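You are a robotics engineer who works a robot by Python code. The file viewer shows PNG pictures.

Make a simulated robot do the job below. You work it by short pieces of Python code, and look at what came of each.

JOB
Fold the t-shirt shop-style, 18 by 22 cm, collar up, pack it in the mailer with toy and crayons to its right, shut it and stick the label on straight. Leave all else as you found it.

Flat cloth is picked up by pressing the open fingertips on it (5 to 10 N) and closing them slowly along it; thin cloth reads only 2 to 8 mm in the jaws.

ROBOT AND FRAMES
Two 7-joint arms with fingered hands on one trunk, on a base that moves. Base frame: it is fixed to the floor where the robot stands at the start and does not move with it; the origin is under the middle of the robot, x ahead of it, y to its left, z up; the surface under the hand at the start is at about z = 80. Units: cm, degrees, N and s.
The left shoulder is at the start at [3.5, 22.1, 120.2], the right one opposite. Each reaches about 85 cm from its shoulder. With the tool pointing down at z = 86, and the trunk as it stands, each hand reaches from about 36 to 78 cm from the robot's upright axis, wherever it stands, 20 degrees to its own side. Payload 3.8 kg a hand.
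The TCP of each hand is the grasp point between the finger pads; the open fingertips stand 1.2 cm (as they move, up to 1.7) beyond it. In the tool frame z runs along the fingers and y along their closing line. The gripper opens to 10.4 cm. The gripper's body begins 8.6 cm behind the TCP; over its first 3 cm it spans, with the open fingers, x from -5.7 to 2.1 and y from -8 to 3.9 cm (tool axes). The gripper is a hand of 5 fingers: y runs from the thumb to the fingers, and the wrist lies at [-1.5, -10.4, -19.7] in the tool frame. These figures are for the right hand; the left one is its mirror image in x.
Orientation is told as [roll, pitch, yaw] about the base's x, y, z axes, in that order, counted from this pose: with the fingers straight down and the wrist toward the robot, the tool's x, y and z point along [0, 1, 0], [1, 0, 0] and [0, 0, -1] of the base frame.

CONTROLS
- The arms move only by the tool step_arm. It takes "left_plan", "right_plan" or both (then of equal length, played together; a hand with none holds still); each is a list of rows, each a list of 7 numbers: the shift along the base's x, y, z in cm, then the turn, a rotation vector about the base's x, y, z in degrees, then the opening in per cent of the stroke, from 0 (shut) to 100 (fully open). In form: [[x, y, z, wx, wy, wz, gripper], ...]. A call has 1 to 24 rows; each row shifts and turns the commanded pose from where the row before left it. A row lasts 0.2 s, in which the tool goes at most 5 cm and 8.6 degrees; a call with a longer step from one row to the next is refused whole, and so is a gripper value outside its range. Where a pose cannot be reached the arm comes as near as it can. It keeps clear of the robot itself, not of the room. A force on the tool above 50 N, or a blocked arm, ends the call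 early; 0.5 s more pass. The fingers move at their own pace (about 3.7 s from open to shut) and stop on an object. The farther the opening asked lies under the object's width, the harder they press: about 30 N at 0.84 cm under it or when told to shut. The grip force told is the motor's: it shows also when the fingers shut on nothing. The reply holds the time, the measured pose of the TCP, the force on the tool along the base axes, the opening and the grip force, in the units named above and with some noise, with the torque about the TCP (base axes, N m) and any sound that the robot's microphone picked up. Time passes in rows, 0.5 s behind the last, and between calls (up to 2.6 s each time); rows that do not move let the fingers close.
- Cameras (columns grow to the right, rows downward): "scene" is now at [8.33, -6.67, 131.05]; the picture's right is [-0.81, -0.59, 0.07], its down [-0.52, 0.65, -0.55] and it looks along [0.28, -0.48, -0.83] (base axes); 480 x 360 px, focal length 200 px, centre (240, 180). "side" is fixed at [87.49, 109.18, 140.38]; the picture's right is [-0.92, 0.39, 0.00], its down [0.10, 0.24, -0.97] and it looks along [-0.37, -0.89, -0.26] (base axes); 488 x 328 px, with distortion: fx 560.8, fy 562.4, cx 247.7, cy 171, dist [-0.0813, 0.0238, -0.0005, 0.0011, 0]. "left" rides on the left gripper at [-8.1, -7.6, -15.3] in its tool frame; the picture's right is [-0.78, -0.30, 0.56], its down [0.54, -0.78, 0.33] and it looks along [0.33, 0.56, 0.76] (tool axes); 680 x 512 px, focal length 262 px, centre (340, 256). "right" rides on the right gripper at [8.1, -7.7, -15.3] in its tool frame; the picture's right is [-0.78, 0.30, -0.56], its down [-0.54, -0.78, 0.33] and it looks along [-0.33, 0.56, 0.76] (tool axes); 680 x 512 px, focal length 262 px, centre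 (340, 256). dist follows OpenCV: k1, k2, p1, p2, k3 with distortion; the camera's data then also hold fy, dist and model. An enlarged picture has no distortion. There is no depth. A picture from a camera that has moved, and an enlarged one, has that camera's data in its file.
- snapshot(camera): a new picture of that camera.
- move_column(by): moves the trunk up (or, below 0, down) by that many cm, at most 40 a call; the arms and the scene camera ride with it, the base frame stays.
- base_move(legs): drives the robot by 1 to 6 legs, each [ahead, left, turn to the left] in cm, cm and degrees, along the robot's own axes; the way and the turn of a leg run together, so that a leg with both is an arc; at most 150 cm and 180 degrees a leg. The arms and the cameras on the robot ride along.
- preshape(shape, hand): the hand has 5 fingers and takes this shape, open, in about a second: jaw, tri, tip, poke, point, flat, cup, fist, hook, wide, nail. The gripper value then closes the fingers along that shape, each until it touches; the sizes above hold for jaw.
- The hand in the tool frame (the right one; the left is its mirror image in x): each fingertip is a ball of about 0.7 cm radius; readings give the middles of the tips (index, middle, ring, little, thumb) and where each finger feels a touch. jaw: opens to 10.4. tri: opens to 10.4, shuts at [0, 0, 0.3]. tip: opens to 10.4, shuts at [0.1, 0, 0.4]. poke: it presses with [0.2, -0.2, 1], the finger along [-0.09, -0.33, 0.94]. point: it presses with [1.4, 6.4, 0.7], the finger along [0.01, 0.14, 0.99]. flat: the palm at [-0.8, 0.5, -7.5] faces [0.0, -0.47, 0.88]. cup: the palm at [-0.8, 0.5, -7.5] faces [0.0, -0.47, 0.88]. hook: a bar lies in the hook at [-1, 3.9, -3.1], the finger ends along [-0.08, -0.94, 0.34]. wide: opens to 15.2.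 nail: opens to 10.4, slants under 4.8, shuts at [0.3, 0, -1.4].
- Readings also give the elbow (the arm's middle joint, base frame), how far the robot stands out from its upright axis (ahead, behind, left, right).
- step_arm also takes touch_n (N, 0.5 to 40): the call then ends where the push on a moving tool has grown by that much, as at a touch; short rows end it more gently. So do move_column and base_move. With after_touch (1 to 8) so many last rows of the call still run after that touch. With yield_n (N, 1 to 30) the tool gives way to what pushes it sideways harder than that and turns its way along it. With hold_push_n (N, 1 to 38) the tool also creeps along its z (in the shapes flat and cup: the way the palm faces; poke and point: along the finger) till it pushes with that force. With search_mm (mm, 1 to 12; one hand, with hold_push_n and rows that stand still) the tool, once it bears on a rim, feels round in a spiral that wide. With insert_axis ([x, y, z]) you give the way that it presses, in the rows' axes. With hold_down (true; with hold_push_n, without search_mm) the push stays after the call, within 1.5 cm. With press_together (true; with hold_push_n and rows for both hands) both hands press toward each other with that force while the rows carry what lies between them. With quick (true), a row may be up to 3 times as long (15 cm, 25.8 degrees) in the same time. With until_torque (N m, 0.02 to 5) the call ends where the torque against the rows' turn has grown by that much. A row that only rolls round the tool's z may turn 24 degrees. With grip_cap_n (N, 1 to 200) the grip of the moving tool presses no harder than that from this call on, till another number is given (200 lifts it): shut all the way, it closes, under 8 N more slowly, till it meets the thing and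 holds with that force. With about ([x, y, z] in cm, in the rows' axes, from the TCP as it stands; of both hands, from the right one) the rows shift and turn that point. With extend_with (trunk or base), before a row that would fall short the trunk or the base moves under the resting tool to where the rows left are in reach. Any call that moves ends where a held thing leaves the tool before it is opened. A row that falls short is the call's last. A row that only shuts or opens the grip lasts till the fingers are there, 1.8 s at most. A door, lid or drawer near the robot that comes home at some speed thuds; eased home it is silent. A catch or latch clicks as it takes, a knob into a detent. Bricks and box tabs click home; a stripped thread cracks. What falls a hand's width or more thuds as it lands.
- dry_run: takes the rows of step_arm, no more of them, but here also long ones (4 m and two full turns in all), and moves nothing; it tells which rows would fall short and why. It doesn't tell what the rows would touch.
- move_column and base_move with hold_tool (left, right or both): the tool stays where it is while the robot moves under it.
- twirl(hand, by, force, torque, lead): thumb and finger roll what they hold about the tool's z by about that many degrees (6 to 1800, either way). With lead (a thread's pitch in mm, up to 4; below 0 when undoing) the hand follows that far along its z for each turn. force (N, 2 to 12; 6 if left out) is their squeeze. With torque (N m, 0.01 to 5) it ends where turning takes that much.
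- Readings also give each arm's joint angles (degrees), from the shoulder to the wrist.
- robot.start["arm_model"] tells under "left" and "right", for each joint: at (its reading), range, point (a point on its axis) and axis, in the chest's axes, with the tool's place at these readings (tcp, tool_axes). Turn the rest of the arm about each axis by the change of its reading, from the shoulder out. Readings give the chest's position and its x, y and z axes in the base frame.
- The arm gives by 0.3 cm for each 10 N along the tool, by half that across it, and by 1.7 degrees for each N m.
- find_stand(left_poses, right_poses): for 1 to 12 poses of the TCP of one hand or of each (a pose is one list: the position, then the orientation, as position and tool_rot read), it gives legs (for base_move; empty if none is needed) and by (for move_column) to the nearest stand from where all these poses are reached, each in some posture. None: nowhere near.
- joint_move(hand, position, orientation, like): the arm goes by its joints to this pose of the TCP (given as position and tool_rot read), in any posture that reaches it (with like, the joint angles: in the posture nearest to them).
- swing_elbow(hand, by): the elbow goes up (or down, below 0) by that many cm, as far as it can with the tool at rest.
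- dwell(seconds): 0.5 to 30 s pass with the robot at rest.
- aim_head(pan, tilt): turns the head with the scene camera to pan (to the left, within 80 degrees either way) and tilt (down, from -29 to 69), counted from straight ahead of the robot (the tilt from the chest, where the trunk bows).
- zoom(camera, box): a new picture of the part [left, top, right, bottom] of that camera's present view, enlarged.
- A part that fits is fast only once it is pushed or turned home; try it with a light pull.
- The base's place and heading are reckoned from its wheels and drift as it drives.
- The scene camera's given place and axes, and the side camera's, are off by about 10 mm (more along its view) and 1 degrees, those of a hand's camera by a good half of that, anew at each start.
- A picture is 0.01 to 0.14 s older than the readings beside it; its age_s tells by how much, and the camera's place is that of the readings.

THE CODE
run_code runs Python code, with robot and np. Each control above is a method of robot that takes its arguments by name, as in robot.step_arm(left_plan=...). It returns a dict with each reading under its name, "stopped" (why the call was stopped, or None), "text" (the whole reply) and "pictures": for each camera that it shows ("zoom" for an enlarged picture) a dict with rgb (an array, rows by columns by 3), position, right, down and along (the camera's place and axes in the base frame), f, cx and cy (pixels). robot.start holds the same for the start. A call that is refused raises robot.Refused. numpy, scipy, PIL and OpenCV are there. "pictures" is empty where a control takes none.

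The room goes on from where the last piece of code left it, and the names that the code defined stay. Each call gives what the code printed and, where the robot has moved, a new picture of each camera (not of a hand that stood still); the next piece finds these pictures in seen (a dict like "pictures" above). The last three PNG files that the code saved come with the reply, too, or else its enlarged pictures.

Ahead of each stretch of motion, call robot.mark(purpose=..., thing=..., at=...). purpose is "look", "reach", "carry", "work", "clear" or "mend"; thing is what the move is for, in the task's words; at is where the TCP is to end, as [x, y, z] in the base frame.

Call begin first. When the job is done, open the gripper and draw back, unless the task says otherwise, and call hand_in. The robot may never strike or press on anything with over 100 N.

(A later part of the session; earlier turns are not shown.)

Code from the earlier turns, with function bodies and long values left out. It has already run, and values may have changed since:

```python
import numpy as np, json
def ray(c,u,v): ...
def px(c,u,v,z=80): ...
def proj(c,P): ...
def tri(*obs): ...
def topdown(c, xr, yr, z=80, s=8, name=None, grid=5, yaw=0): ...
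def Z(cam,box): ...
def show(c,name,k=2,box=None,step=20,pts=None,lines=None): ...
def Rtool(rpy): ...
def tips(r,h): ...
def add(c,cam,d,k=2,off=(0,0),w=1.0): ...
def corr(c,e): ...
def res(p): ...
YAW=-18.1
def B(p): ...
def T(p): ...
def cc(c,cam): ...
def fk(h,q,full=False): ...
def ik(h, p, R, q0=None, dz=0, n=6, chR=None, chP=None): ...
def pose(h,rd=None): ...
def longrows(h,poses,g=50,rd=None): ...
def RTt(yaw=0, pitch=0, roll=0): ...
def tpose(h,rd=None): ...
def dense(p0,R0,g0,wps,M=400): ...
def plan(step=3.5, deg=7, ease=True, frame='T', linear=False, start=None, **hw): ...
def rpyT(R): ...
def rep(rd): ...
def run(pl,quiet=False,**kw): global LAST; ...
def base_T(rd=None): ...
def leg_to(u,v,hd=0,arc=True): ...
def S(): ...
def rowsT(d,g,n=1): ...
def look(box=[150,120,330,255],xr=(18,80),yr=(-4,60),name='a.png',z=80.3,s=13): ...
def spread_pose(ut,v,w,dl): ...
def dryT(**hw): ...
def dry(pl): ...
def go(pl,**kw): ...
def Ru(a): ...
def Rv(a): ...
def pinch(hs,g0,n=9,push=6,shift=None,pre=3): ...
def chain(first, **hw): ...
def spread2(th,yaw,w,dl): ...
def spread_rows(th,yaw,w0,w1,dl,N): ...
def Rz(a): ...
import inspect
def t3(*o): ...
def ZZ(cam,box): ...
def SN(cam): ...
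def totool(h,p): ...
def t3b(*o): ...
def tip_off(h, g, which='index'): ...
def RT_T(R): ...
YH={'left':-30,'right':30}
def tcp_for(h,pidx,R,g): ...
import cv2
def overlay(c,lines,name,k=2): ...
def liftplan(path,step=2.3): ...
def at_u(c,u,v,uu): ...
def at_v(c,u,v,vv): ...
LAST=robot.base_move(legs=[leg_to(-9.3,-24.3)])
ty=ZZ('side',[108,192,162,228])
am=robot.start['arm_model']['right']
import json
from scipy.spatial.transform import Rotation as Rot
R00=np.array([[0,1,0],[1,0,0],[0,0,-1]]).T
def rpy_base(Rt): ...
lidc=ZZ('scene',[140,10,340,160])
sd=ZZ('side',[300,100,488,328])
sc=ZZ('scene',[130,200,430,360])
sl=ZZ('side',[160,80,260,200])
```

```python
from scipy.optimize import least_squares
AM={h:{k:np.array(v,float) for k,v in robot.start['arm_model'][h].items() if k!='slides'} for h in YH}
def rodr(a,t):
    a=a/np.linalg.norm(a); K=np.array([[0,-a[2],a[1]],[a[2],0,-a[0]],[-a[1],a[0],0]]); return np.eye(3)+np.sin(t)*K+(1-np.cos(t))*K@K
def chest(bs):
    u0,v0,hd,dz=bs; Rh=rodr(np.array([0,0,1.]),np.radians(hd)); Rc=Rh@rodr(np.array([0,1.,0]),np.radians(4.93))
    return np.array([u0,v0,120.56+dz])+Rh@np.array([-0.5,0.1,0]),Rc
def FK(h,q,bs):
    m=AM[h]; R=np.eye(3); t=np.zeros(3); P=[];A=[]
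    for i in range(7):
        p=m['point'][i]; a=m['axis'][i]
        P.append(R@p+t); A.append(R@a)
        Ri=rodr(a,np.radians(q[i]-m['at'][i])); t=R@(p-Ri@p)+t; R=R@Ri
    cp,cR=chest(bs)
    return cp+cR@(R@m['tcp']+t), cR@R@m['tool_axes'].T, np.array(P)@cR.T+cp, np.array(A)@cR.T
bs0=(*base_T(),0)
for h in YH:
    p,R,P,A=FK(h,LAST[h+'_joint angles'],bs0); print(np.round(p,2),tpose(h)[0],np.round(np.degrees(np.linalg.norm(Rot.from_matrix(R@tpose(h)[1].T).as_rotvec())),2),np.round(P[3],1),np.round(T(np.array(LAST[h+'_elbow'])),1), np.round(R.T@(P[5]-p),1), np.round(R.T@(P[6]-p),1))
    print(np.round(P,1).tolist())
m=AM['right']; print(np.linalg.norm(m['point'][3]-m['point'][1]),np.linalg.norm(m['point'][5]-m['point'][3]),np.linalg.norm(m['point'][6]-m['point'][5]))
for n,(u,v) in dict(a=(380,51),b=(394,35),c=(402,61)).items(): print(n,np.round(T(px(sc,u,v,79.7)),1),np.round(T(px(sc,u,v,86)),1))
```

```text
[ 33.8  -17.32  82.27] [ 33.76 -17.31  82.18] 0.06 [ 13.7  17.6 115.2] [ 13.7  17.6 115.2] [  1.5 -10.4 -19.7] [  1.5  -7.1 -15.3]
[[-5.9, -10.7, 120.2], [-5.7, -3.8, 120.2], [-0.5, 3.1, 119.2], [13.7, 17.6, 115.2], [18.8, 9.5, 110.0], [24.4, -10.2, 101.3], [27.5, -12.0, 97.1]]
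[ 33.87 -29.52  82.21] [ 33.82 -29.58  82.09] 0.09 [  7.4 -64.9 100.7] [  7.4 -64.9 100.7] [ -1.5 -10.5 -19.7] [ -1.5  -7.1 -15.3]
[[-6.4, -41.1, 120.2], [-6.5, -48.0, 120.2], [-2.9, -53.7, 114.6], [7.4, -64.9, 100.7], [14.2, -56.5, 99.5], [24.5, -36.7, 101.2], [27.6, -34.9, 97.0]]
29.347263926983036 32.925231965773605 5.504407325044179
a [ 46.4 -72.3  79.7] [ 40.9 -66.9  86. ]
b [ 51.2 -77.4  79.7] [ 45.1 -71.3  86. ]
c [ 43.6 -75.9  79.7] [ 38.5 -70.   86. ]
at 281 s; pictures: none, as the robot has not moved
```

```python
def dbox(p,lo,hi):
    d=np.maximum(np.maximum(np.array(lo)-p,p-np.array(hi)),0); return np.linalg.norm(d,axis=-1)
OBS={'lid':([52.4,-48.8,86],[54.2,-6,112.5]),'flap':([52.4,-43,112],[54.2,-11,118.3]),'tray':([45,-110,79],[72,-71,86.5]),'tlid':([30,-110,82],[46,-71,116]),'bottles':([74,-110,79],[84,-66,93]),'table':([21.2,-200,76.9],[87,56,79.7]),'disp':([66,-16,79],[82,-4,87.2])}
def spheres(h,q,bs):
    p,R,P,A=FK(h,q,bs); sx=1 if h=='right' else -1
    S_=[];N=[]
    for t in np.linspace(0.3,1,4): S_.append(np.r_[P[1]+(P[3]-P[1])*t,4.2]); N.append('upper')
    for k in (-2.2,2.2): S_.append(np.r_[P[3]+A[3]*k,6.3]); N.append('elbow')
    for t in np.linspace(0.2,0.9,9): S_.append(np.r_[P[3]+(P[5]-P[3])*t,3.3]); N.append('fore')
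    for k in (-2,2): S_.append(np.r_[P[5]+A[5]*k,3.9]); N.append('wrist')
    S_.append(np.r_[P[6],4.4]); N.append('w2')
    S_.append(np.r_[p+R@np.array([-1.5*sx,-3.5,-11.5]),4.0]); N.append('hand')
    for x in (0,-3.3): S_.append(np.r_[p+R@np.array([x*sx,1.5,-7.5]),2.5]); N.append('knuck')
    S_.append(np.r_[p+R@np.array([8.6*sx,-8.4,-16.3]),2.4]); N.append('cam')
    return np.array(S_),N
def clear(h,q,bs,obs=None):
    S_,N=spheres(h,q,bs); best=(99,None,None)
    for k,(lo,hi) in (obs or OBS).items():
        d=dbox(S_[:,:3],lo,hi)-S_[:,3]; i=d.argmin()
        if d[i]<best[0]: best=(round(float(d[i]),1),k,N[i])
    return best
def IK(h,p,R,bs,q0,elb=None,w=0.02):
    rg=AM[h]['range']
    def f(q):
        pp,RR,P,A=FK(h,q,bs)
        e=[pp-p,Rot.from_matrix(RR@R.T).as_rotvec()*30]
        e.append((P[3]-elb)*w if elb is not None else (q-q0)*0.002)
        return np.concatenate(e)
    r=least_squares(f,np.clip(q0,rg[:,0]+2.1,rg[:,1]-2.1),bounds=(rg[:,0]+2,rg[:,1]-2),max_nfev=60)
    return r.x,np.linalg.norm(r.fun[:6])
q0=np.array(LAST['right_joint angles'])
TOY=np.array([73.2,-38.7,82.6])
for bs in [(1,-26,0,-15),(3,-24,0,-15),(0,-28,15,-10),(0,-28,25,-10),(0,-28,25,0),(-1,-33,25,-10),(-2,-38,15,-15),(-2,-45,10,-18)]:
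    for pitch in (0,-12):
        out=[]
        for el in [(38,-80,105),(38,-70,125),(38,-70,85)]:
            q,e=IK('right',TOY,RTt(41.5,pitch),bs,q0,np.array(el))
            out.append((round(e,1),np.round(FK('right',q,bs)[2][3]).tolist(),int(q[3]),clear('right',q,bs)))
        print(bs,pitch,*out)
```

```text
(1, -26, 0, -15) 0 (np.float64(0.1), [34.0, -51.0, 104.0], 23, (-3.0, 'lid', 'fore')) (np.float64(0.1), [34.0, -50.0, 106.0], 23, (-3.0, 'lid', 'fore')) (np.float64(0.1), [34.0, -50.0, 102.0], 23, (-3.1, 'lid', 'fore'))
(1, -26, 0, -15) -12 (np.float64(0.0), [32.0, -58.0, 104.0], 46, (-0.3, 'lid', 'fore')) (np.float64(0.0), [32.0, -56.0, 109.0], 46, (-0.8, 'lid', 'fore')) (np.float64(0.0), [31.0, -56.0, 97.0], 46, (-0.9, 'lid', 'fore'))
(3, -24, 0, -15) 0 (np.float64(0.0), [34.0, -55.0, 104.0], 42, (-2.3, 'lid', 'fore')) (np.float64(0.0), [35.0, -53.0, 109.0], 42, (-2.6, 'lid', 'fore')) (np.float64(0.0), [34.0, -53.0, 99.0], 42, (-2.8, 'lid', 'fore'))
(3, -24, 0, -15) -12 (np.float64(0.0), [32.0, -60.0, 104.0], 56, (0.1, 'lid', 'fore')) (np.float64(0.1), [33.0, -58.0, 108.0], 56, (-0.2, 'lid', 'fore')) (np.float64(0.0), [32.0, -57.0, 95.0], 56, (-0.6, 'lid', 'fore'))
(0, -28, 15, -10) 0 (np.float64(0.0), [36.0, -59.0, 106.0], 54, (-0.6, 'lid', 'fore')) (np.float64(0.0), [37.0, -57.0, 113.0], 54, (-1.1, 'lid', 'fore')) (np.float64(0.0), [35.0, -56.0, 99.0], 54, (-1.8, 'lid', 'fore'))
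(0, -28, 15, -10) -12 (np.float64(0.0), [34.0, -63.0, 106.0], 65, (1.1, 'lid', 'fore')) (np.float64(0.0), [35.0, -61.0, 112.0], 65, (0.8, 'lid', 'fore')) (np.float64(0.0), [32.0, -59.0, 96.0], 65, (0.0, 'lid', 'fore'))
(0, -28, 25, -10) 0 (np.float64(0.0), [37.0, -62.0, 106.0], 68, (0.4, 'lid', 'fore')) (np.float64(0.0), [38.0, -60.0, 113.0], 68, (0.1, 'lid', 'fore')) (np.float64(0.0), [36.0, -58.0, 97.0], 68, (-1.1, 'lid', 'fore'))
(0, -28, 25, -10) -12 (np.float64(0.0), [35.0, -65.0, 106.0], 77, (-0.0, 'tlid', 'elbow')) (np.float64(0.0), [36.0, -64.0, 112.0], 77, (0.3, 'tlid', 'elbow')) (np.float64(0.0), [33.0, -60.0, 94.0], 77, (0.4, 'lid', 'fore'))
(0, -28, 25, 0) 0 (np.float64(0.0), [37.0, -59.0, 110.0], 59, (-0.5, 'lid', 'fore')) (np.float64(0.0), [39.0, -58.0, 118.0], 59, (-0.4, 'lid', 'fore')) (np.float64(0.0), [35.0, -55.0, 103.0], 59, (-2.1, 'lid', 'fore'))
(0, -28, 25, 0) -12 (np.float64(0.0), [35.0, -62.0, 109.0], 66, (1.0, 'lid', 'fore')) (np.float64(0.0), [38.0, -60.0, 118.0], 66, (0.9, 'lid', 'fore')) (np.float64(0.0), [32.0, -58.0, 101.0], 66, (-0.4, 'lid', 'fore'))
(-1, -33, 25, -10) 0 (np.float64(0.0), [38.0, -63.0, 106.0], 64, (1.0, 'lid', 'fore')) (np.float64(0.0), [39.0, -62.0, 112.0], 64, (0.8, 'lid', 'fore')) (np.float64(0.0), [36.0, -59.0, 97.0], 64, (-0.6, 'lid', 'fore'))
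(-1, -33, 25, -10) -12 (np.float64(0.0), [36.0, -67.0, 105.0], 73, (-2.0, 'tlid', 'elbow')) (np.float64(0.0), [37.0, -65.0, 112.0], 73, (-1.4, 'tlid', 'elbow')) (np.float64(0.0), [34.0, -62.0, 94.0], 73, (0.8, 'lid', 'fore'))
(-2, -38, 15, -15) 0 (np.float64(0.0), [36.0, -60.0, 104.0], 38, (-0.2, 'lid', 'fore')) (np.float64(0.0), [36.0, -59.0, 108.0], 38, (-0.7, 'lid', 'fore')) (np.float64(0.0), [36.0, -58.0, 98.0], 38, (-1.1, 'lid', 'fore'))
(-2, -38, 15, -15) -12 (np.float64(0.0), [35.0, -66.0, 104.0], 56, (-1.5, 'tlid', 'elbow')) (np.float64(0.0), [36.0, -65.0, 108.0], 56, (-1.0, 'tlid', 'elbow')) (np.float64(0.0), [34.0, -62.0, 94.0], 56, (0.7, 'tlid', 'elbow'))
(-2, -45, 10, -18) 0 (np.float64(1.5), [33.0, -57.0, 102.0], 11, (-1.2, 'lid', 'fore')) (np.float64(1.5), [33.0, -57.0, 102.0], 10, (-1.3, 'lid', 'fore')) (np.float64(1.5), [33.0, -57.0, 102.0], 11, (-1.2, 'lid', 'fore'))
(-2, -45, 10, -18) -12 (np.float64(0.0), [35.0, -65.0, 102.0], 37, (-0.6, 'tlid', 'elbow')) (np.float64(0.0), [34.0, -62.0, 107.0], 37, (0.6, 'tlid', 'elbow')) (np.float64(0.0), [34.0, -63.0, 96.0], 37, (0.5, 'tlid', 'elbow'))
at 281 s; pictures: none, as the robot has not moved
```

```python
def sim(h,wps,bs=None,q0=None,n=4,obs=None,verbose=True):
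    bs=bs or (*base_T(),DZ); q=np.array(LAST[h+'_joint angles']) if q0 is None else q0
    p,R=FK(h,q,bs)[:2]; out=[]
    for w in wps:
        rv=Rot.from_matrix(w[1]@R.T).as_rotvec(); worst=(99,);em=0
        for t in np.linspace(0,1,n+1)[1:]:
            q,e=IK(h,p+(np.array(w[0])-p)*t,Rot.from_rotvec(rv*t).as_matrix()@R,bs,q); em=max(em,e)
            cl=clear(h,q,bs,obs); worst=min(worst,cl,key=lambda x:x[0])
        p,R=np.array(w[0],float),w[1]
        if verbose: print(h,np.round(p,1).tolist(),'err',round(em,1),'elbow',np.round(FK(h,q,bs)[2][3]).tolist(),'q',np.round(q).astype(int).tolist(),worst)
    return q
DZ=0
CR=np.array([36.9,-55.35]); Rc=RTt(34.1,0)
pc=np.r_[CR,0]+0.8*Rc[:,0]
wr=[([33.9,-29.8,87.5],RTt(30,-3),45),([34.5,-36,91.5],RTt(31,0),70),([pc[0],-48,91.5],RTt(33,0),100),([pc[0],pc[1],88],Rc,100)]
wl=[([33.8,-17.2,87.5],RTt(-30,-3),40),([33,-12,92],RTt(-28,-5),40),([32,-3,96],RTt(-22,-8),40),([32,3,98],RTt(-18,-10),40)]
sim('right',wr+[([pc[0],pc[1],81.3],Rc)]); 
pl=plan(left=wl,right=wr,step=2.8); print(len(pl['left_plan']))
if dry(pl):
    robot.mark(purpose='reach',thing='crayons',at=B([pc[0],pc[1],88]).tolist())
    run(pl)
    print(np.round(T(np.array(LAST['right_elbow'])),1))
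    c=ZZ('scene',[165,125,315,237]); show(c,'a.png',k=2)
    c2=ZZ('side',[185,160,315,265]); show(c2,'b.png',k=2)
```

```text
right [33.9, -29.8, 87.5] err 0.0 elbow [9.0, -65.0, 102.0] q [42, 41, -60, 121, 30, -68, 37] (8.9, 'table', 'knuck')
right [34.5, -36.0, 91.5] err 0.0 elbow [8.0, -69.0, 106.0] q [45, 51, -53, 124, 45, -69, 30] (12.4, 'lid', 'knuck')
right [36.5, -48.0, 91.5] err 0.0 elbow [2.0, -75.0, 111.0] q [42, 69, -46, 119, 65, -55, 11] (10.4, 'lid', 'knuck')
right [36.5, -54.7, 88.0] err 0.0 elbow [-1.0, -76.0, 114.0] q [36, 76, -47, 112, 76, -44, -4] (3.6, 'tlid', 'wrist')
right [36.5, -54.7, 81.3] err 0.0 elbow [0.0, -75.0, 111.0] q [32, 71, -50, 105, 71, -38, -7] (3.6, 'tlid', 'wrist')
13
13 rows: every row is in reach
  left T [31.97  3.01 97.86] rpy [  0.2 -10.1 -18.2] F [-0.38 -0.12 -0.2 ] w 4.1 gf 0.0
  right T [ 36.44 -54.67  87.89] rpy [ 0.2 -0.4 34. ] F [ 0.19 -0.25 -0.6 ] w 9.65 gf 0.1
  t 284.0 stopped None ["left joints allow a turn about the tool's z of: [200.0, -130.0]", "right joints allow a turn about the tool's z of: [160.0, -170.0]"]
[ -0.6 -75.9 113.4]
at 286 s; pictures: scene, right, left, side, a.png, b.png
```

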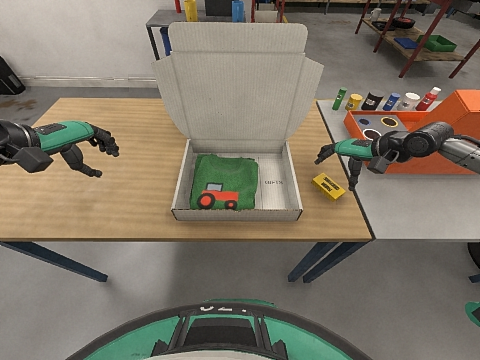

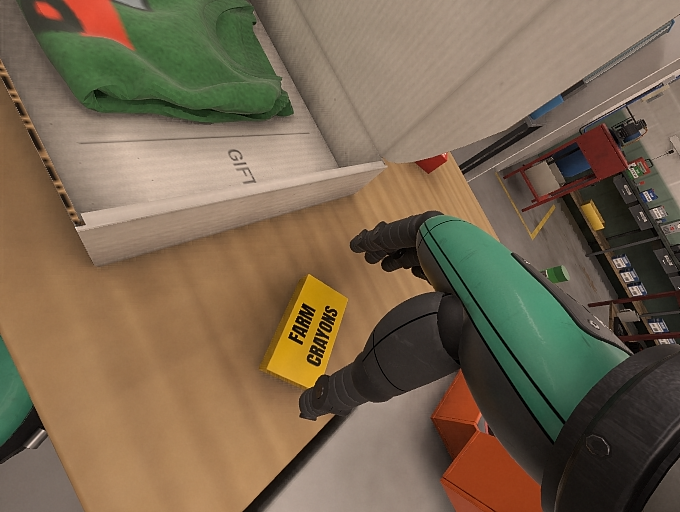

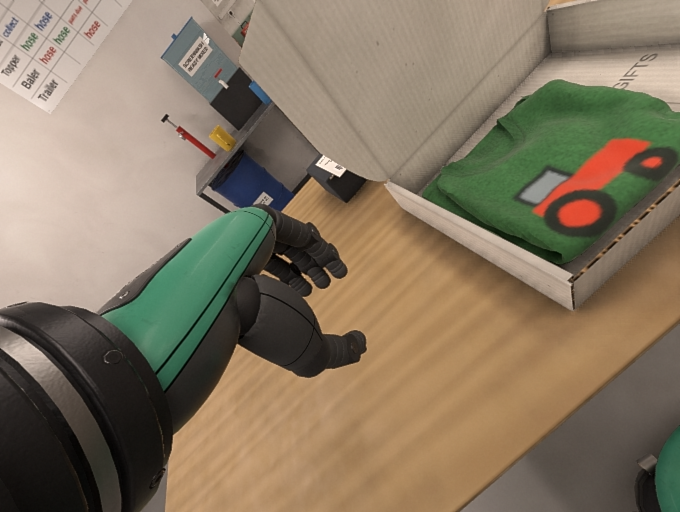

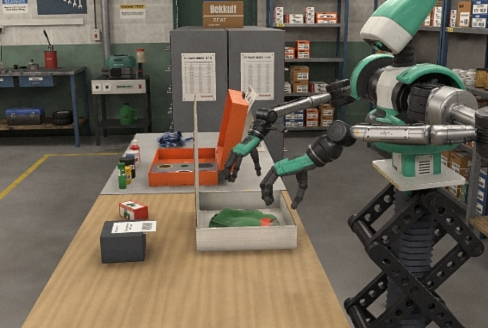

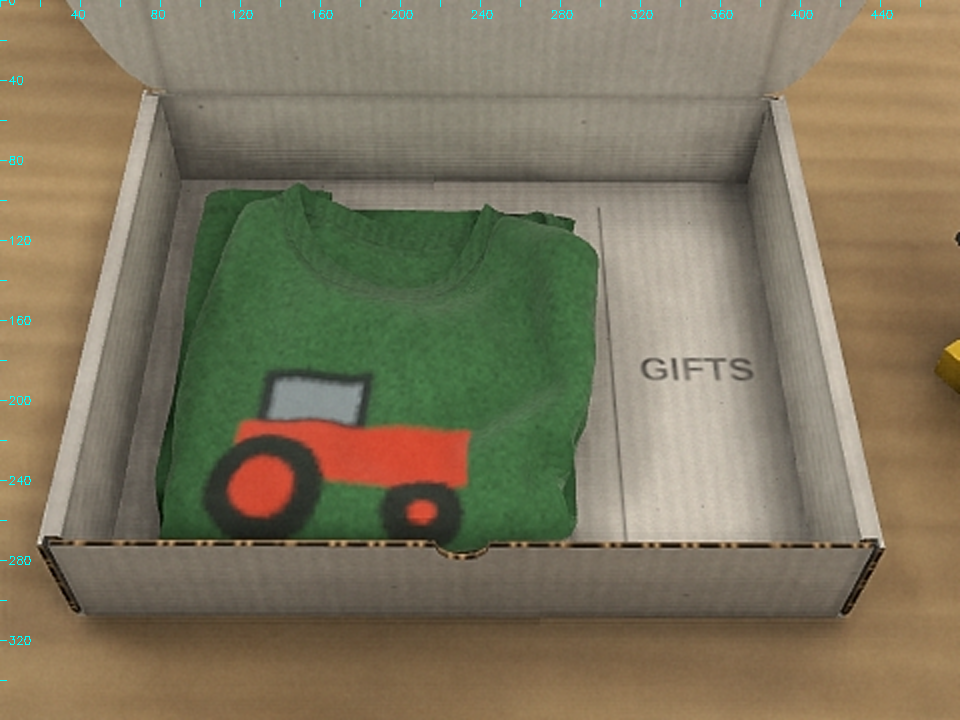

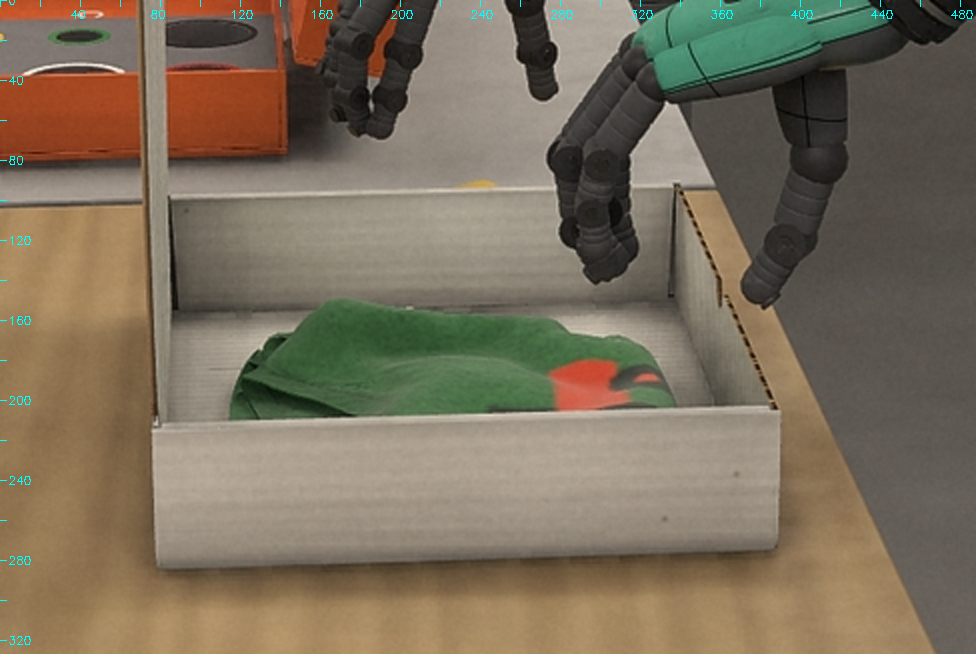

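```python
topdown(c,(24,56),(-46,-8),z=81.2,s=24,name='a.png',grid=2,yaw=YAW)
zc=ZZ('right',[225,255,405,400]); show(zc,'b.png',k=1.6,step=40)
zt=ZZ('right',[385,120,495,203]); show(zt,'c.png',k=1.6,step=40)
```

```text
at 289 s; pictures: a.png, b.png, c.png
```

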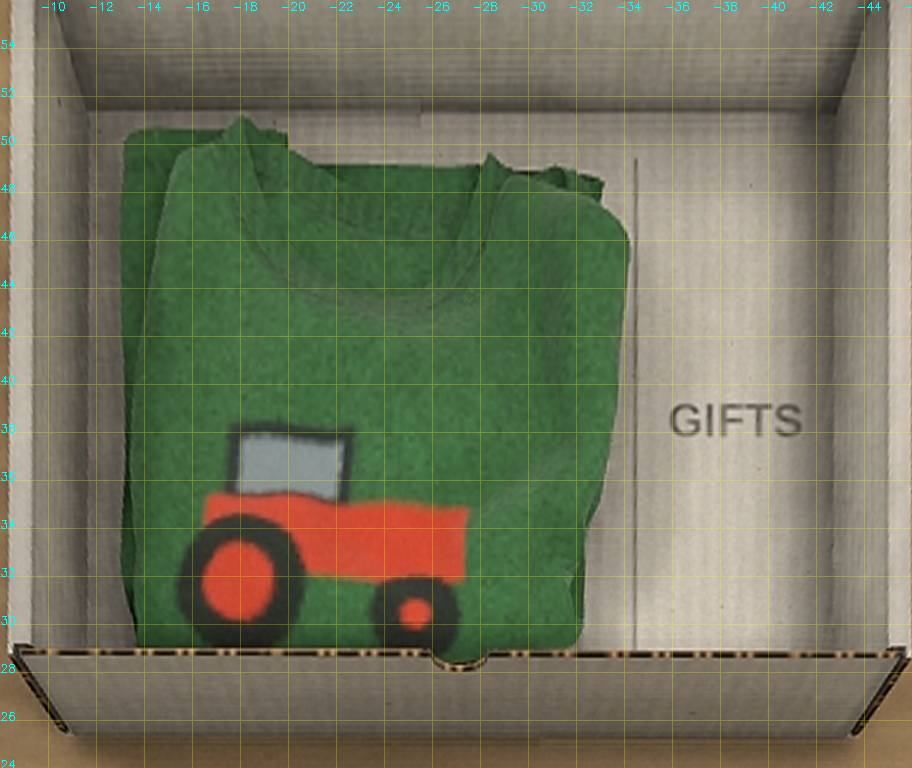

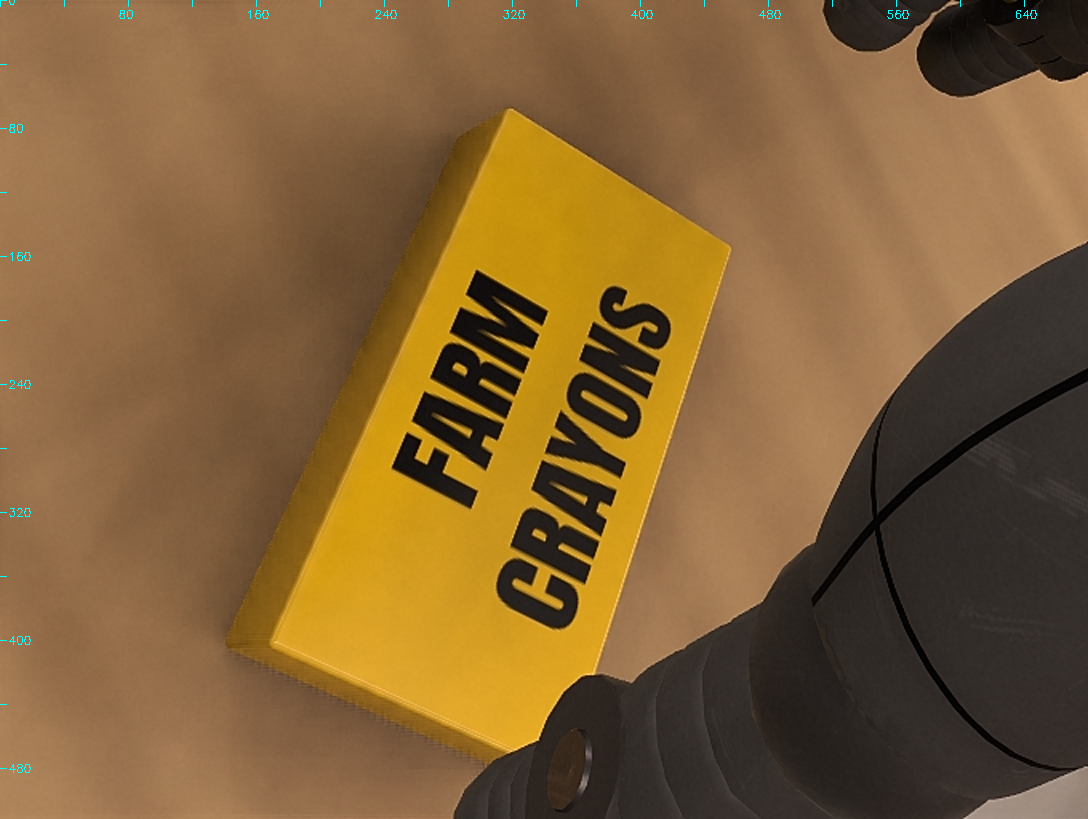

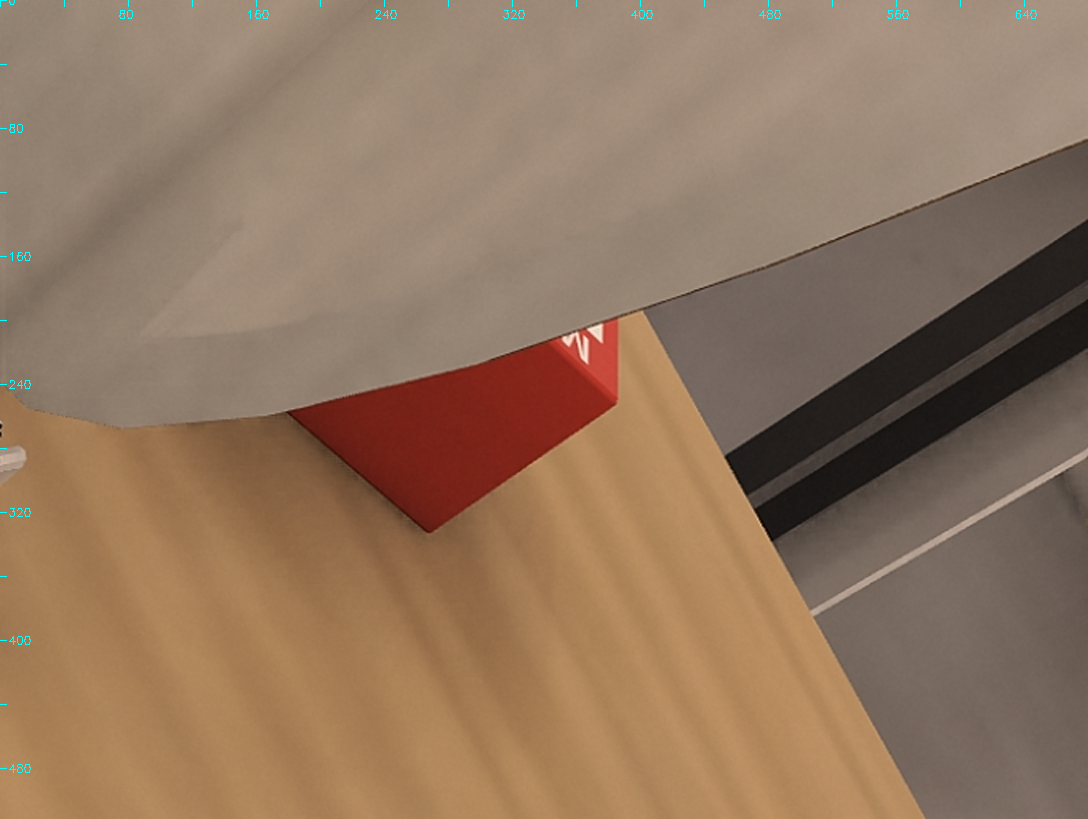

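```python
P=np.array([T(px(zc,u,v,82.05)) for u,v in [(319,68),(457,155),(169.5,401.5)]]); print(np.round(P,2), np.round((P[1]+P[2])/2,2), np.round(np.linalg.norm(P[0]-P[2]),2),np.round(np.linalg.norm(P[0]-P[1]),2),np.degrees(np.arctan2(*(P[0]-P[2])[1::-1])))
print('bottom',np.round(T(px(zc,140,403,79.7)),2))
print('toy corner',np.round(T(px(zt,268,333,79.7)),2),np.round(T(px(zt,386,251,83.77)),2),t3((zt,386,251),(ty,216,72.5)),np.round(T(px(zt,180,258,79.7)),2))
zs=ZZ('right',[20,0,330,160]); show(zs,'a.png',k=2,step=40)
zl=ZZ('left',[400,60,680,280]); show(zl,'b.png',k=2,step=40)
c=ZZ('scene',[183,143,273,215]); show(c,'c.png',k=2.5)
```

```text
[[ 39.22 -51.08  82.05]
 [ 41.92 -55.01  82.05]
 [ 32.05 -55.94  82.05]] [ 36.99 -55.48  82.05] 8.66 4.77 34.141400242944016
bottom [ 32.16 -56.05  79.7 ]
toy corner [ 74.44 -44.33  79.7 ] [ 74.58 -44.3   83.77] (array([ 74.4 , -44.28,  83.69]), array([0.14, 0.14])) [ 71.88 -41.39  79.7 ]
at 293 s; pictures: a.png, b.png, c.png
```

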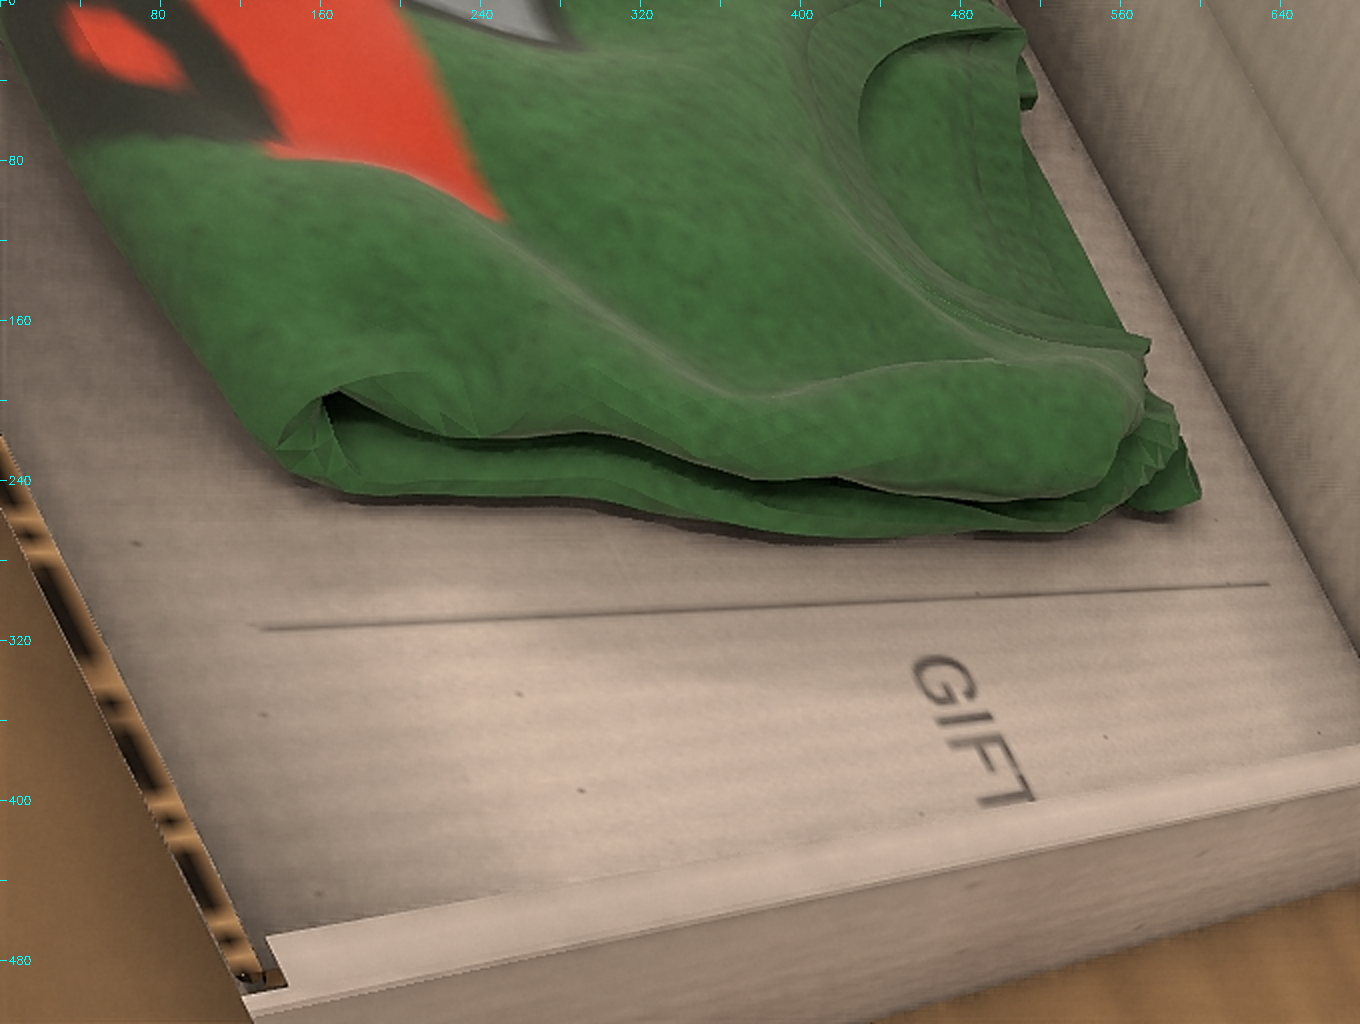

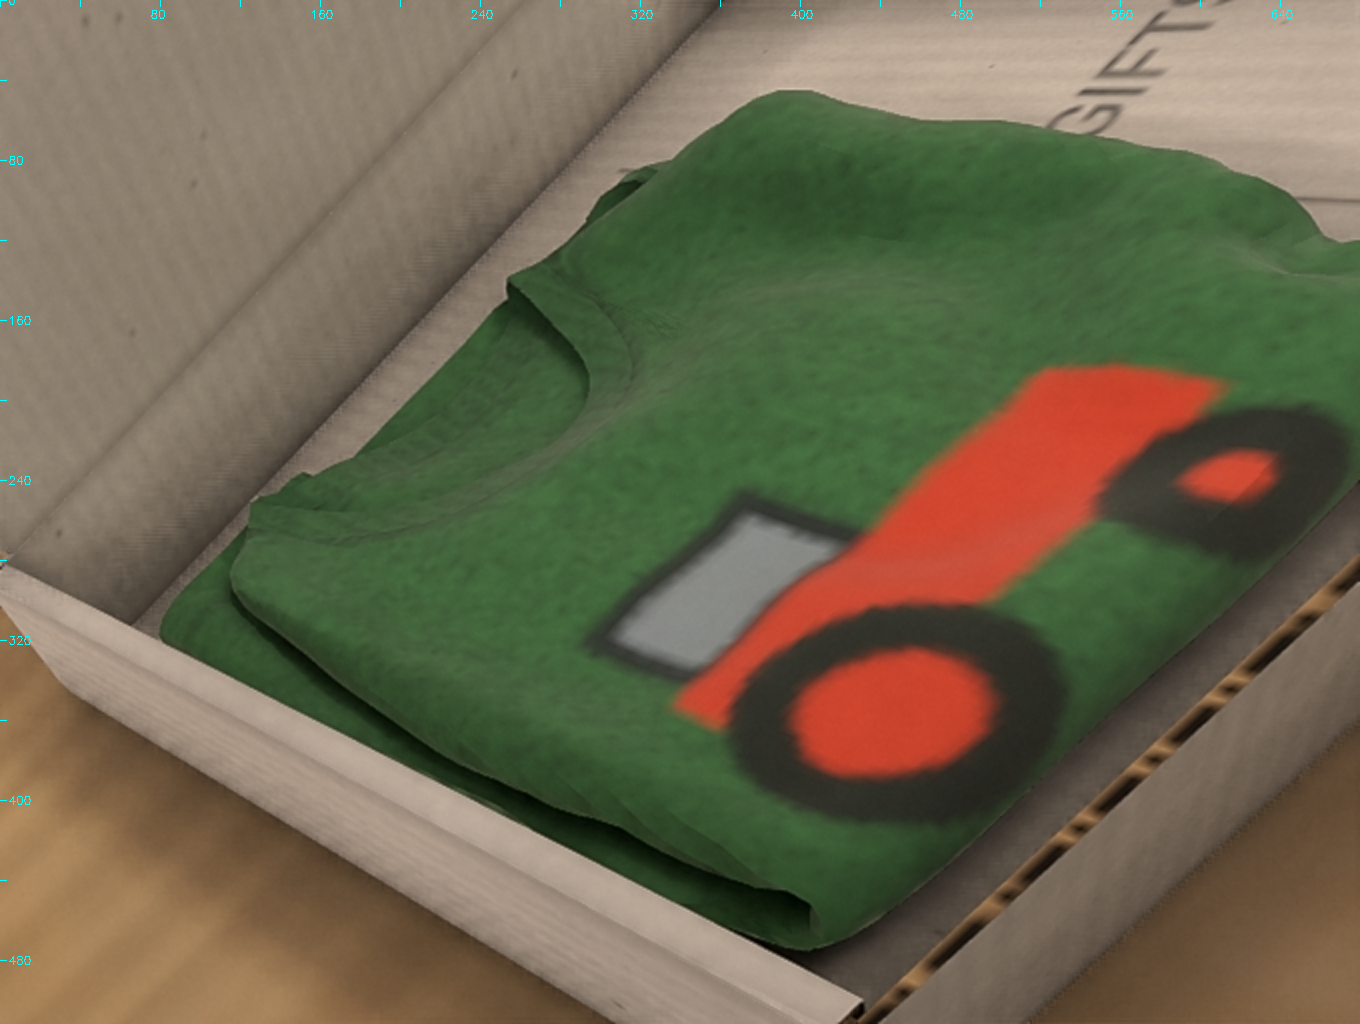

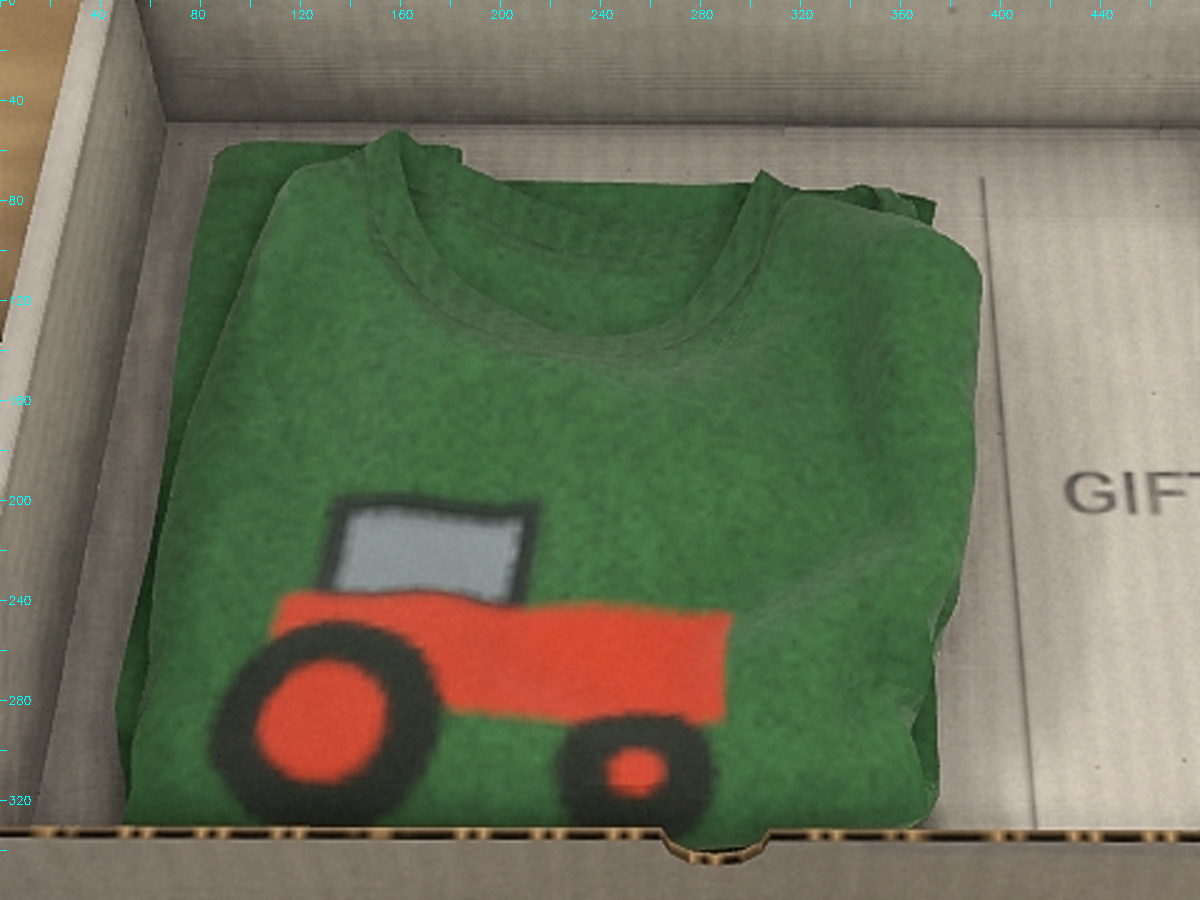

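```python
pts=[]
for u,v in [(175,246),(300,248),(420,268),(530,266),(598,247)]: pts.append(T(px(zs,u,v,80.5)))
print(np.round(pts,2))
print('shoulder',t3((zs,530,245),(c,392,110)),t3((zs,380,238),(c,388,190)))
for u,v in [(88,60),(66,180),(46,283),(52,328)]: pts.append(T(px(c,u,v,80.6))); print(np.round(pts[-1],2))
for u,v,z in [(405,474,80.8),(560,355,81),(660,262,81)]: pts.append(T(px(zl,u,v,z))); print(np.round(pts[-1],2))
for u,v,z in [(135,228,81),(40,95,81)]: pts.append(T(px(zs,u,v,z))); print(np.round(pts[-1],2))
pts+= [T(px(c,392,110,83.0)),T(px(c,388,190,82.8)),T(px(c,183,59,80.6))]
print(np.round(pts[-3:],2))
r=cv2.minAreaRect(np.array(pts)[:,:2].astype(np.float32)); print(r)
```

```text
[[ 30.22 -32.46  80.5 ]
 [ 34.11 -32.47  80.5 ]
 [ 38.45 -33.43  80.5 ]
 [ 44.1  -33.36  80.5 ]
 [ 49.15 -32.14  80.5 ]]
shoulder (array([ 43.38, -33.97,  83.  ]), array([0.56, 0.56])) (array([ 36.97, -33.46,  82.77]), array([0.68, 0.68]))
[ 50.86 -13.15  80.6 ]
[ 40.2  -13.04  80.6 ]
[ 32.49 -12.9   80.6 ]
[ 29.46 -13.69  80.6 ]
[ 29.6  -13.42  80.8 ]
[ 28.79 -20.61  81.  ]
[ 28.75 -25.63  81.  ]
[ 29.3  -32.21  81.  ]
[ 28.6  -27.12  81.  ]
[[ 44.13 -34.    83.  ]
 [ 37.79 -33.38  82.8 ]
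 [ 50.99 -19.83  80.6 ]]
((39.797508239746094, -23.35431671142578), (21.03822898864746, 22.174427032470703), 88.34607696533203)
at 293 s; pictures: none, as the robot has not moved
```

```python
CR=np.array([36.98,-55.45]); pc=np.r_[CR,0]+0.8*Rc[:,0]
robot.mark(purpose='reach',thing='crayons',at=B([pc[0],pc[1],81.4]).tolist())
pl=plan(right=[([pc[0],pc[1],84.5],Rc,100),([pc[0],pc[1],81.4],Rc,100)],step=1.5)
pl['right_plan']+=rowsT([0,0,0],70,1)
go(pl,grip_cap_n=12)
print(np.round(T(np.array(tips(LAST,'right'))),2)); print([l for l in LAST['text'].split('\n') if 'touch' in l or 'feel' in l])
```

```text
7 rows: every row is in reach
  left T [31.99  2.98 97.84] rpy [  0.2 -10.1 -18.3] F [-0.25 -0.19 -0.4 ] w 4.1 gf 0.1
  right T [ 36.6  -54.79  81.37] rpy [-0.2  0.1 34. ] F [ 0.22 -0.03 -0.3 ] w 8.63 gf 11.8
  t 296.5 stopped None ['right_touch: [[0.61, 4.64, 0.08], [-1.02, 4.65, 0.37], [-2.72, 4.62, 0.07], -, [0.01, -4.3, 0.06]]', "right joints allow a turn about the tool's z of: [170.0, -170.0]"]
[[ 40.55 -51.52  80.98]
 [ 41.58 -52.73  81.01]
 [ 42.41 -54.24  81.41]
 [ 43.1  -55.59  82.9 ]
 [ 32.63 -57.58  81.08]]
['right_touch: [[0.61, 4.64, 0.08], [-1.02, 4.65, 0.37], [-2.72, 4.62, 0.07], -, [0.01, -4.3, 0.06]]']
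at 296 s; pictures: scene, right, side
```

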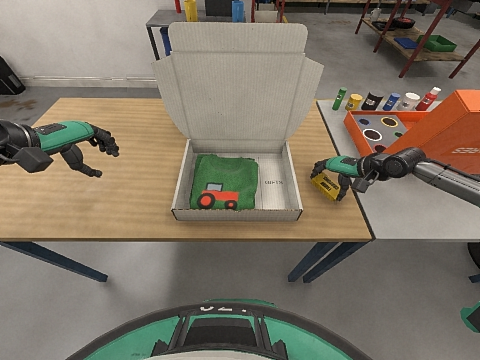

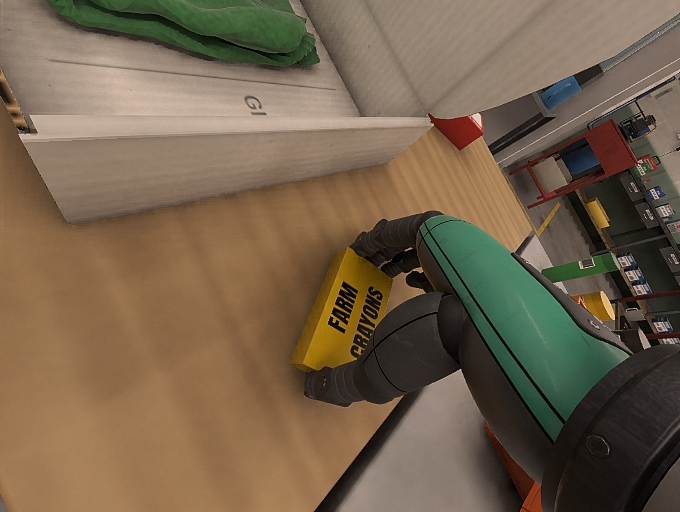

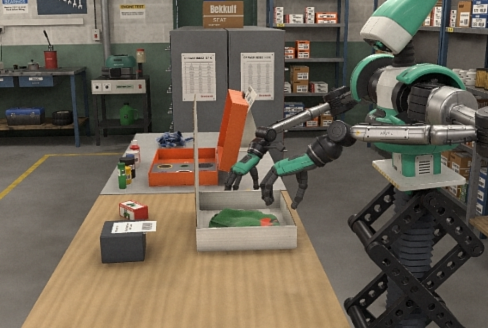

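```python
zt2=ZZ('right',[410,95,500,163])
R0_=RTt(0,0); Rl=RTt(-65,0)
wr=[([36.7,-54.5,86.5],Rc,70),([38.5,-50,89.8],RTt(26,0),70),([42.2,-40.5,89.8],RTt(6,0),70),([43.6,-36.7,87],R0_,70),([43.6,-36.7,82.2],R0_,70)]
wl=[([33.5,-1,97],RTt(-26,-8),34),([36.5,-8,95],RTt(-40,-5),28),([40,-17,91.5],RTt(-58,-1),25),([41.2,-21,87],Rl,25),([41.2,-21.2,82.8],Rl,25)]
sim('right',wr); sim('left',wl)
pl=plan(left=wl,right=wr,step=2.3); print(len(pl['left_plan']))
if dry(pl):
    robot.mark(purpose='carry',thing='crayons',at=B([43.6,-36.7,82.2]).tolist())
    run(pl)
    c=ZZ('scene',[165,115,315,227]); show(c,'a.png',k=2)
show(zt2,'b.png',k=1.5,step=40)
```

```text
right [36.7, -54.5, 86.5] err 0.0 elbow [-0.0, -76.0, 113.0] q [35, 74, -46, 110, 74, -44, -5] (3.6, 'tlid', 'wrist')
right [38.5, -50.0, 89.8] err 0.0 elbow [2.0, -74.0, 110.0] q [40, 67, -46, 114, 60, -54, 16] (5.2, 'tlid', 'wrist')
right [42.2, -40.5, 89.8] err 0.0 elbow [10.0, -67.0, 104.0] q [47, 44, -52, 111, 33, -75, 46] (5.9, 'lid', 'knuck')
right [43.6, -36.7, 87.0] err 0.0 elbow [12.0, -63.0, 102.0] q [47, 34, -55, 104, 24, -78, 53] (4.8, 'lid', 'knuck')
right [43.6, -36.7, 82.2] err 0.0 elbow [11.0, -62.0, 101.0] q [44, 33, -58, 99, 20, -72, 55] (4.8, 'lid', 'knuck')
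left [33.5, -1.0, 97.0] err 0.0 elbow [-4.0, 25.0, 120.0] q [101, 93, -106, 133, 66, -40, 24] (16.2, 'lid', 'knuck')
left [36.5, -8.0, 95.0] err 0.0 elbow [5.0, 23.0, 120.0] q [99, 75, -107, 123, 74, -38, 15] (10.6, 'lid', 'knuck')
left [40.0, -17.0, 91.5] err 0.0 elbow [15.0, 17.0, 119.0] q [95, 52, -105, 105, 89, -38, -5] (6.4, 'lid', 'knuck')
left [41.2, -21.0, 87.0] err 0.0 elbow [18.0, 13.0, 117.0] q [89, 42, -104, 95, 94, -36, -16] (5.1, 'lid', 'knuck')
left [41.2, -21.2, 82.8] err 0.0 elbow [18.0, 12.0, 115.0] q [85, 39, -106, 91, 93, -32, -17] (5.1, 'lid', 'knuck')
16
16 rows: every row is in reach
  left T [ 41.24 -21.2   82.81] rpy [ -0.1   0.1 -64.6] F [-0.44  0.07  0.1 ] w 2.65 gf 0.0
  right T [ 43.49 -36.66  82.22] rpy [0.2 0.2 0.1] F [-0.1  -0.03 -0.9 ] w 8.62 gf 11.6
  t 300.3 stopped None ['right_touch: [[0.58, 4.65, 0.2], [-1.14, 4.6, 0.33], [-2.67, 4.63, 0.0], -, [0.03, -4.44, 0.17]]', "left joints allow a turn about the tool's z of: [100.0, 0.0]", "right joints allow a turn about the tool's z of: [80.0, -140.0]"]
at 300 s; pictures: scene, right, left, side, a.png, b.png
```

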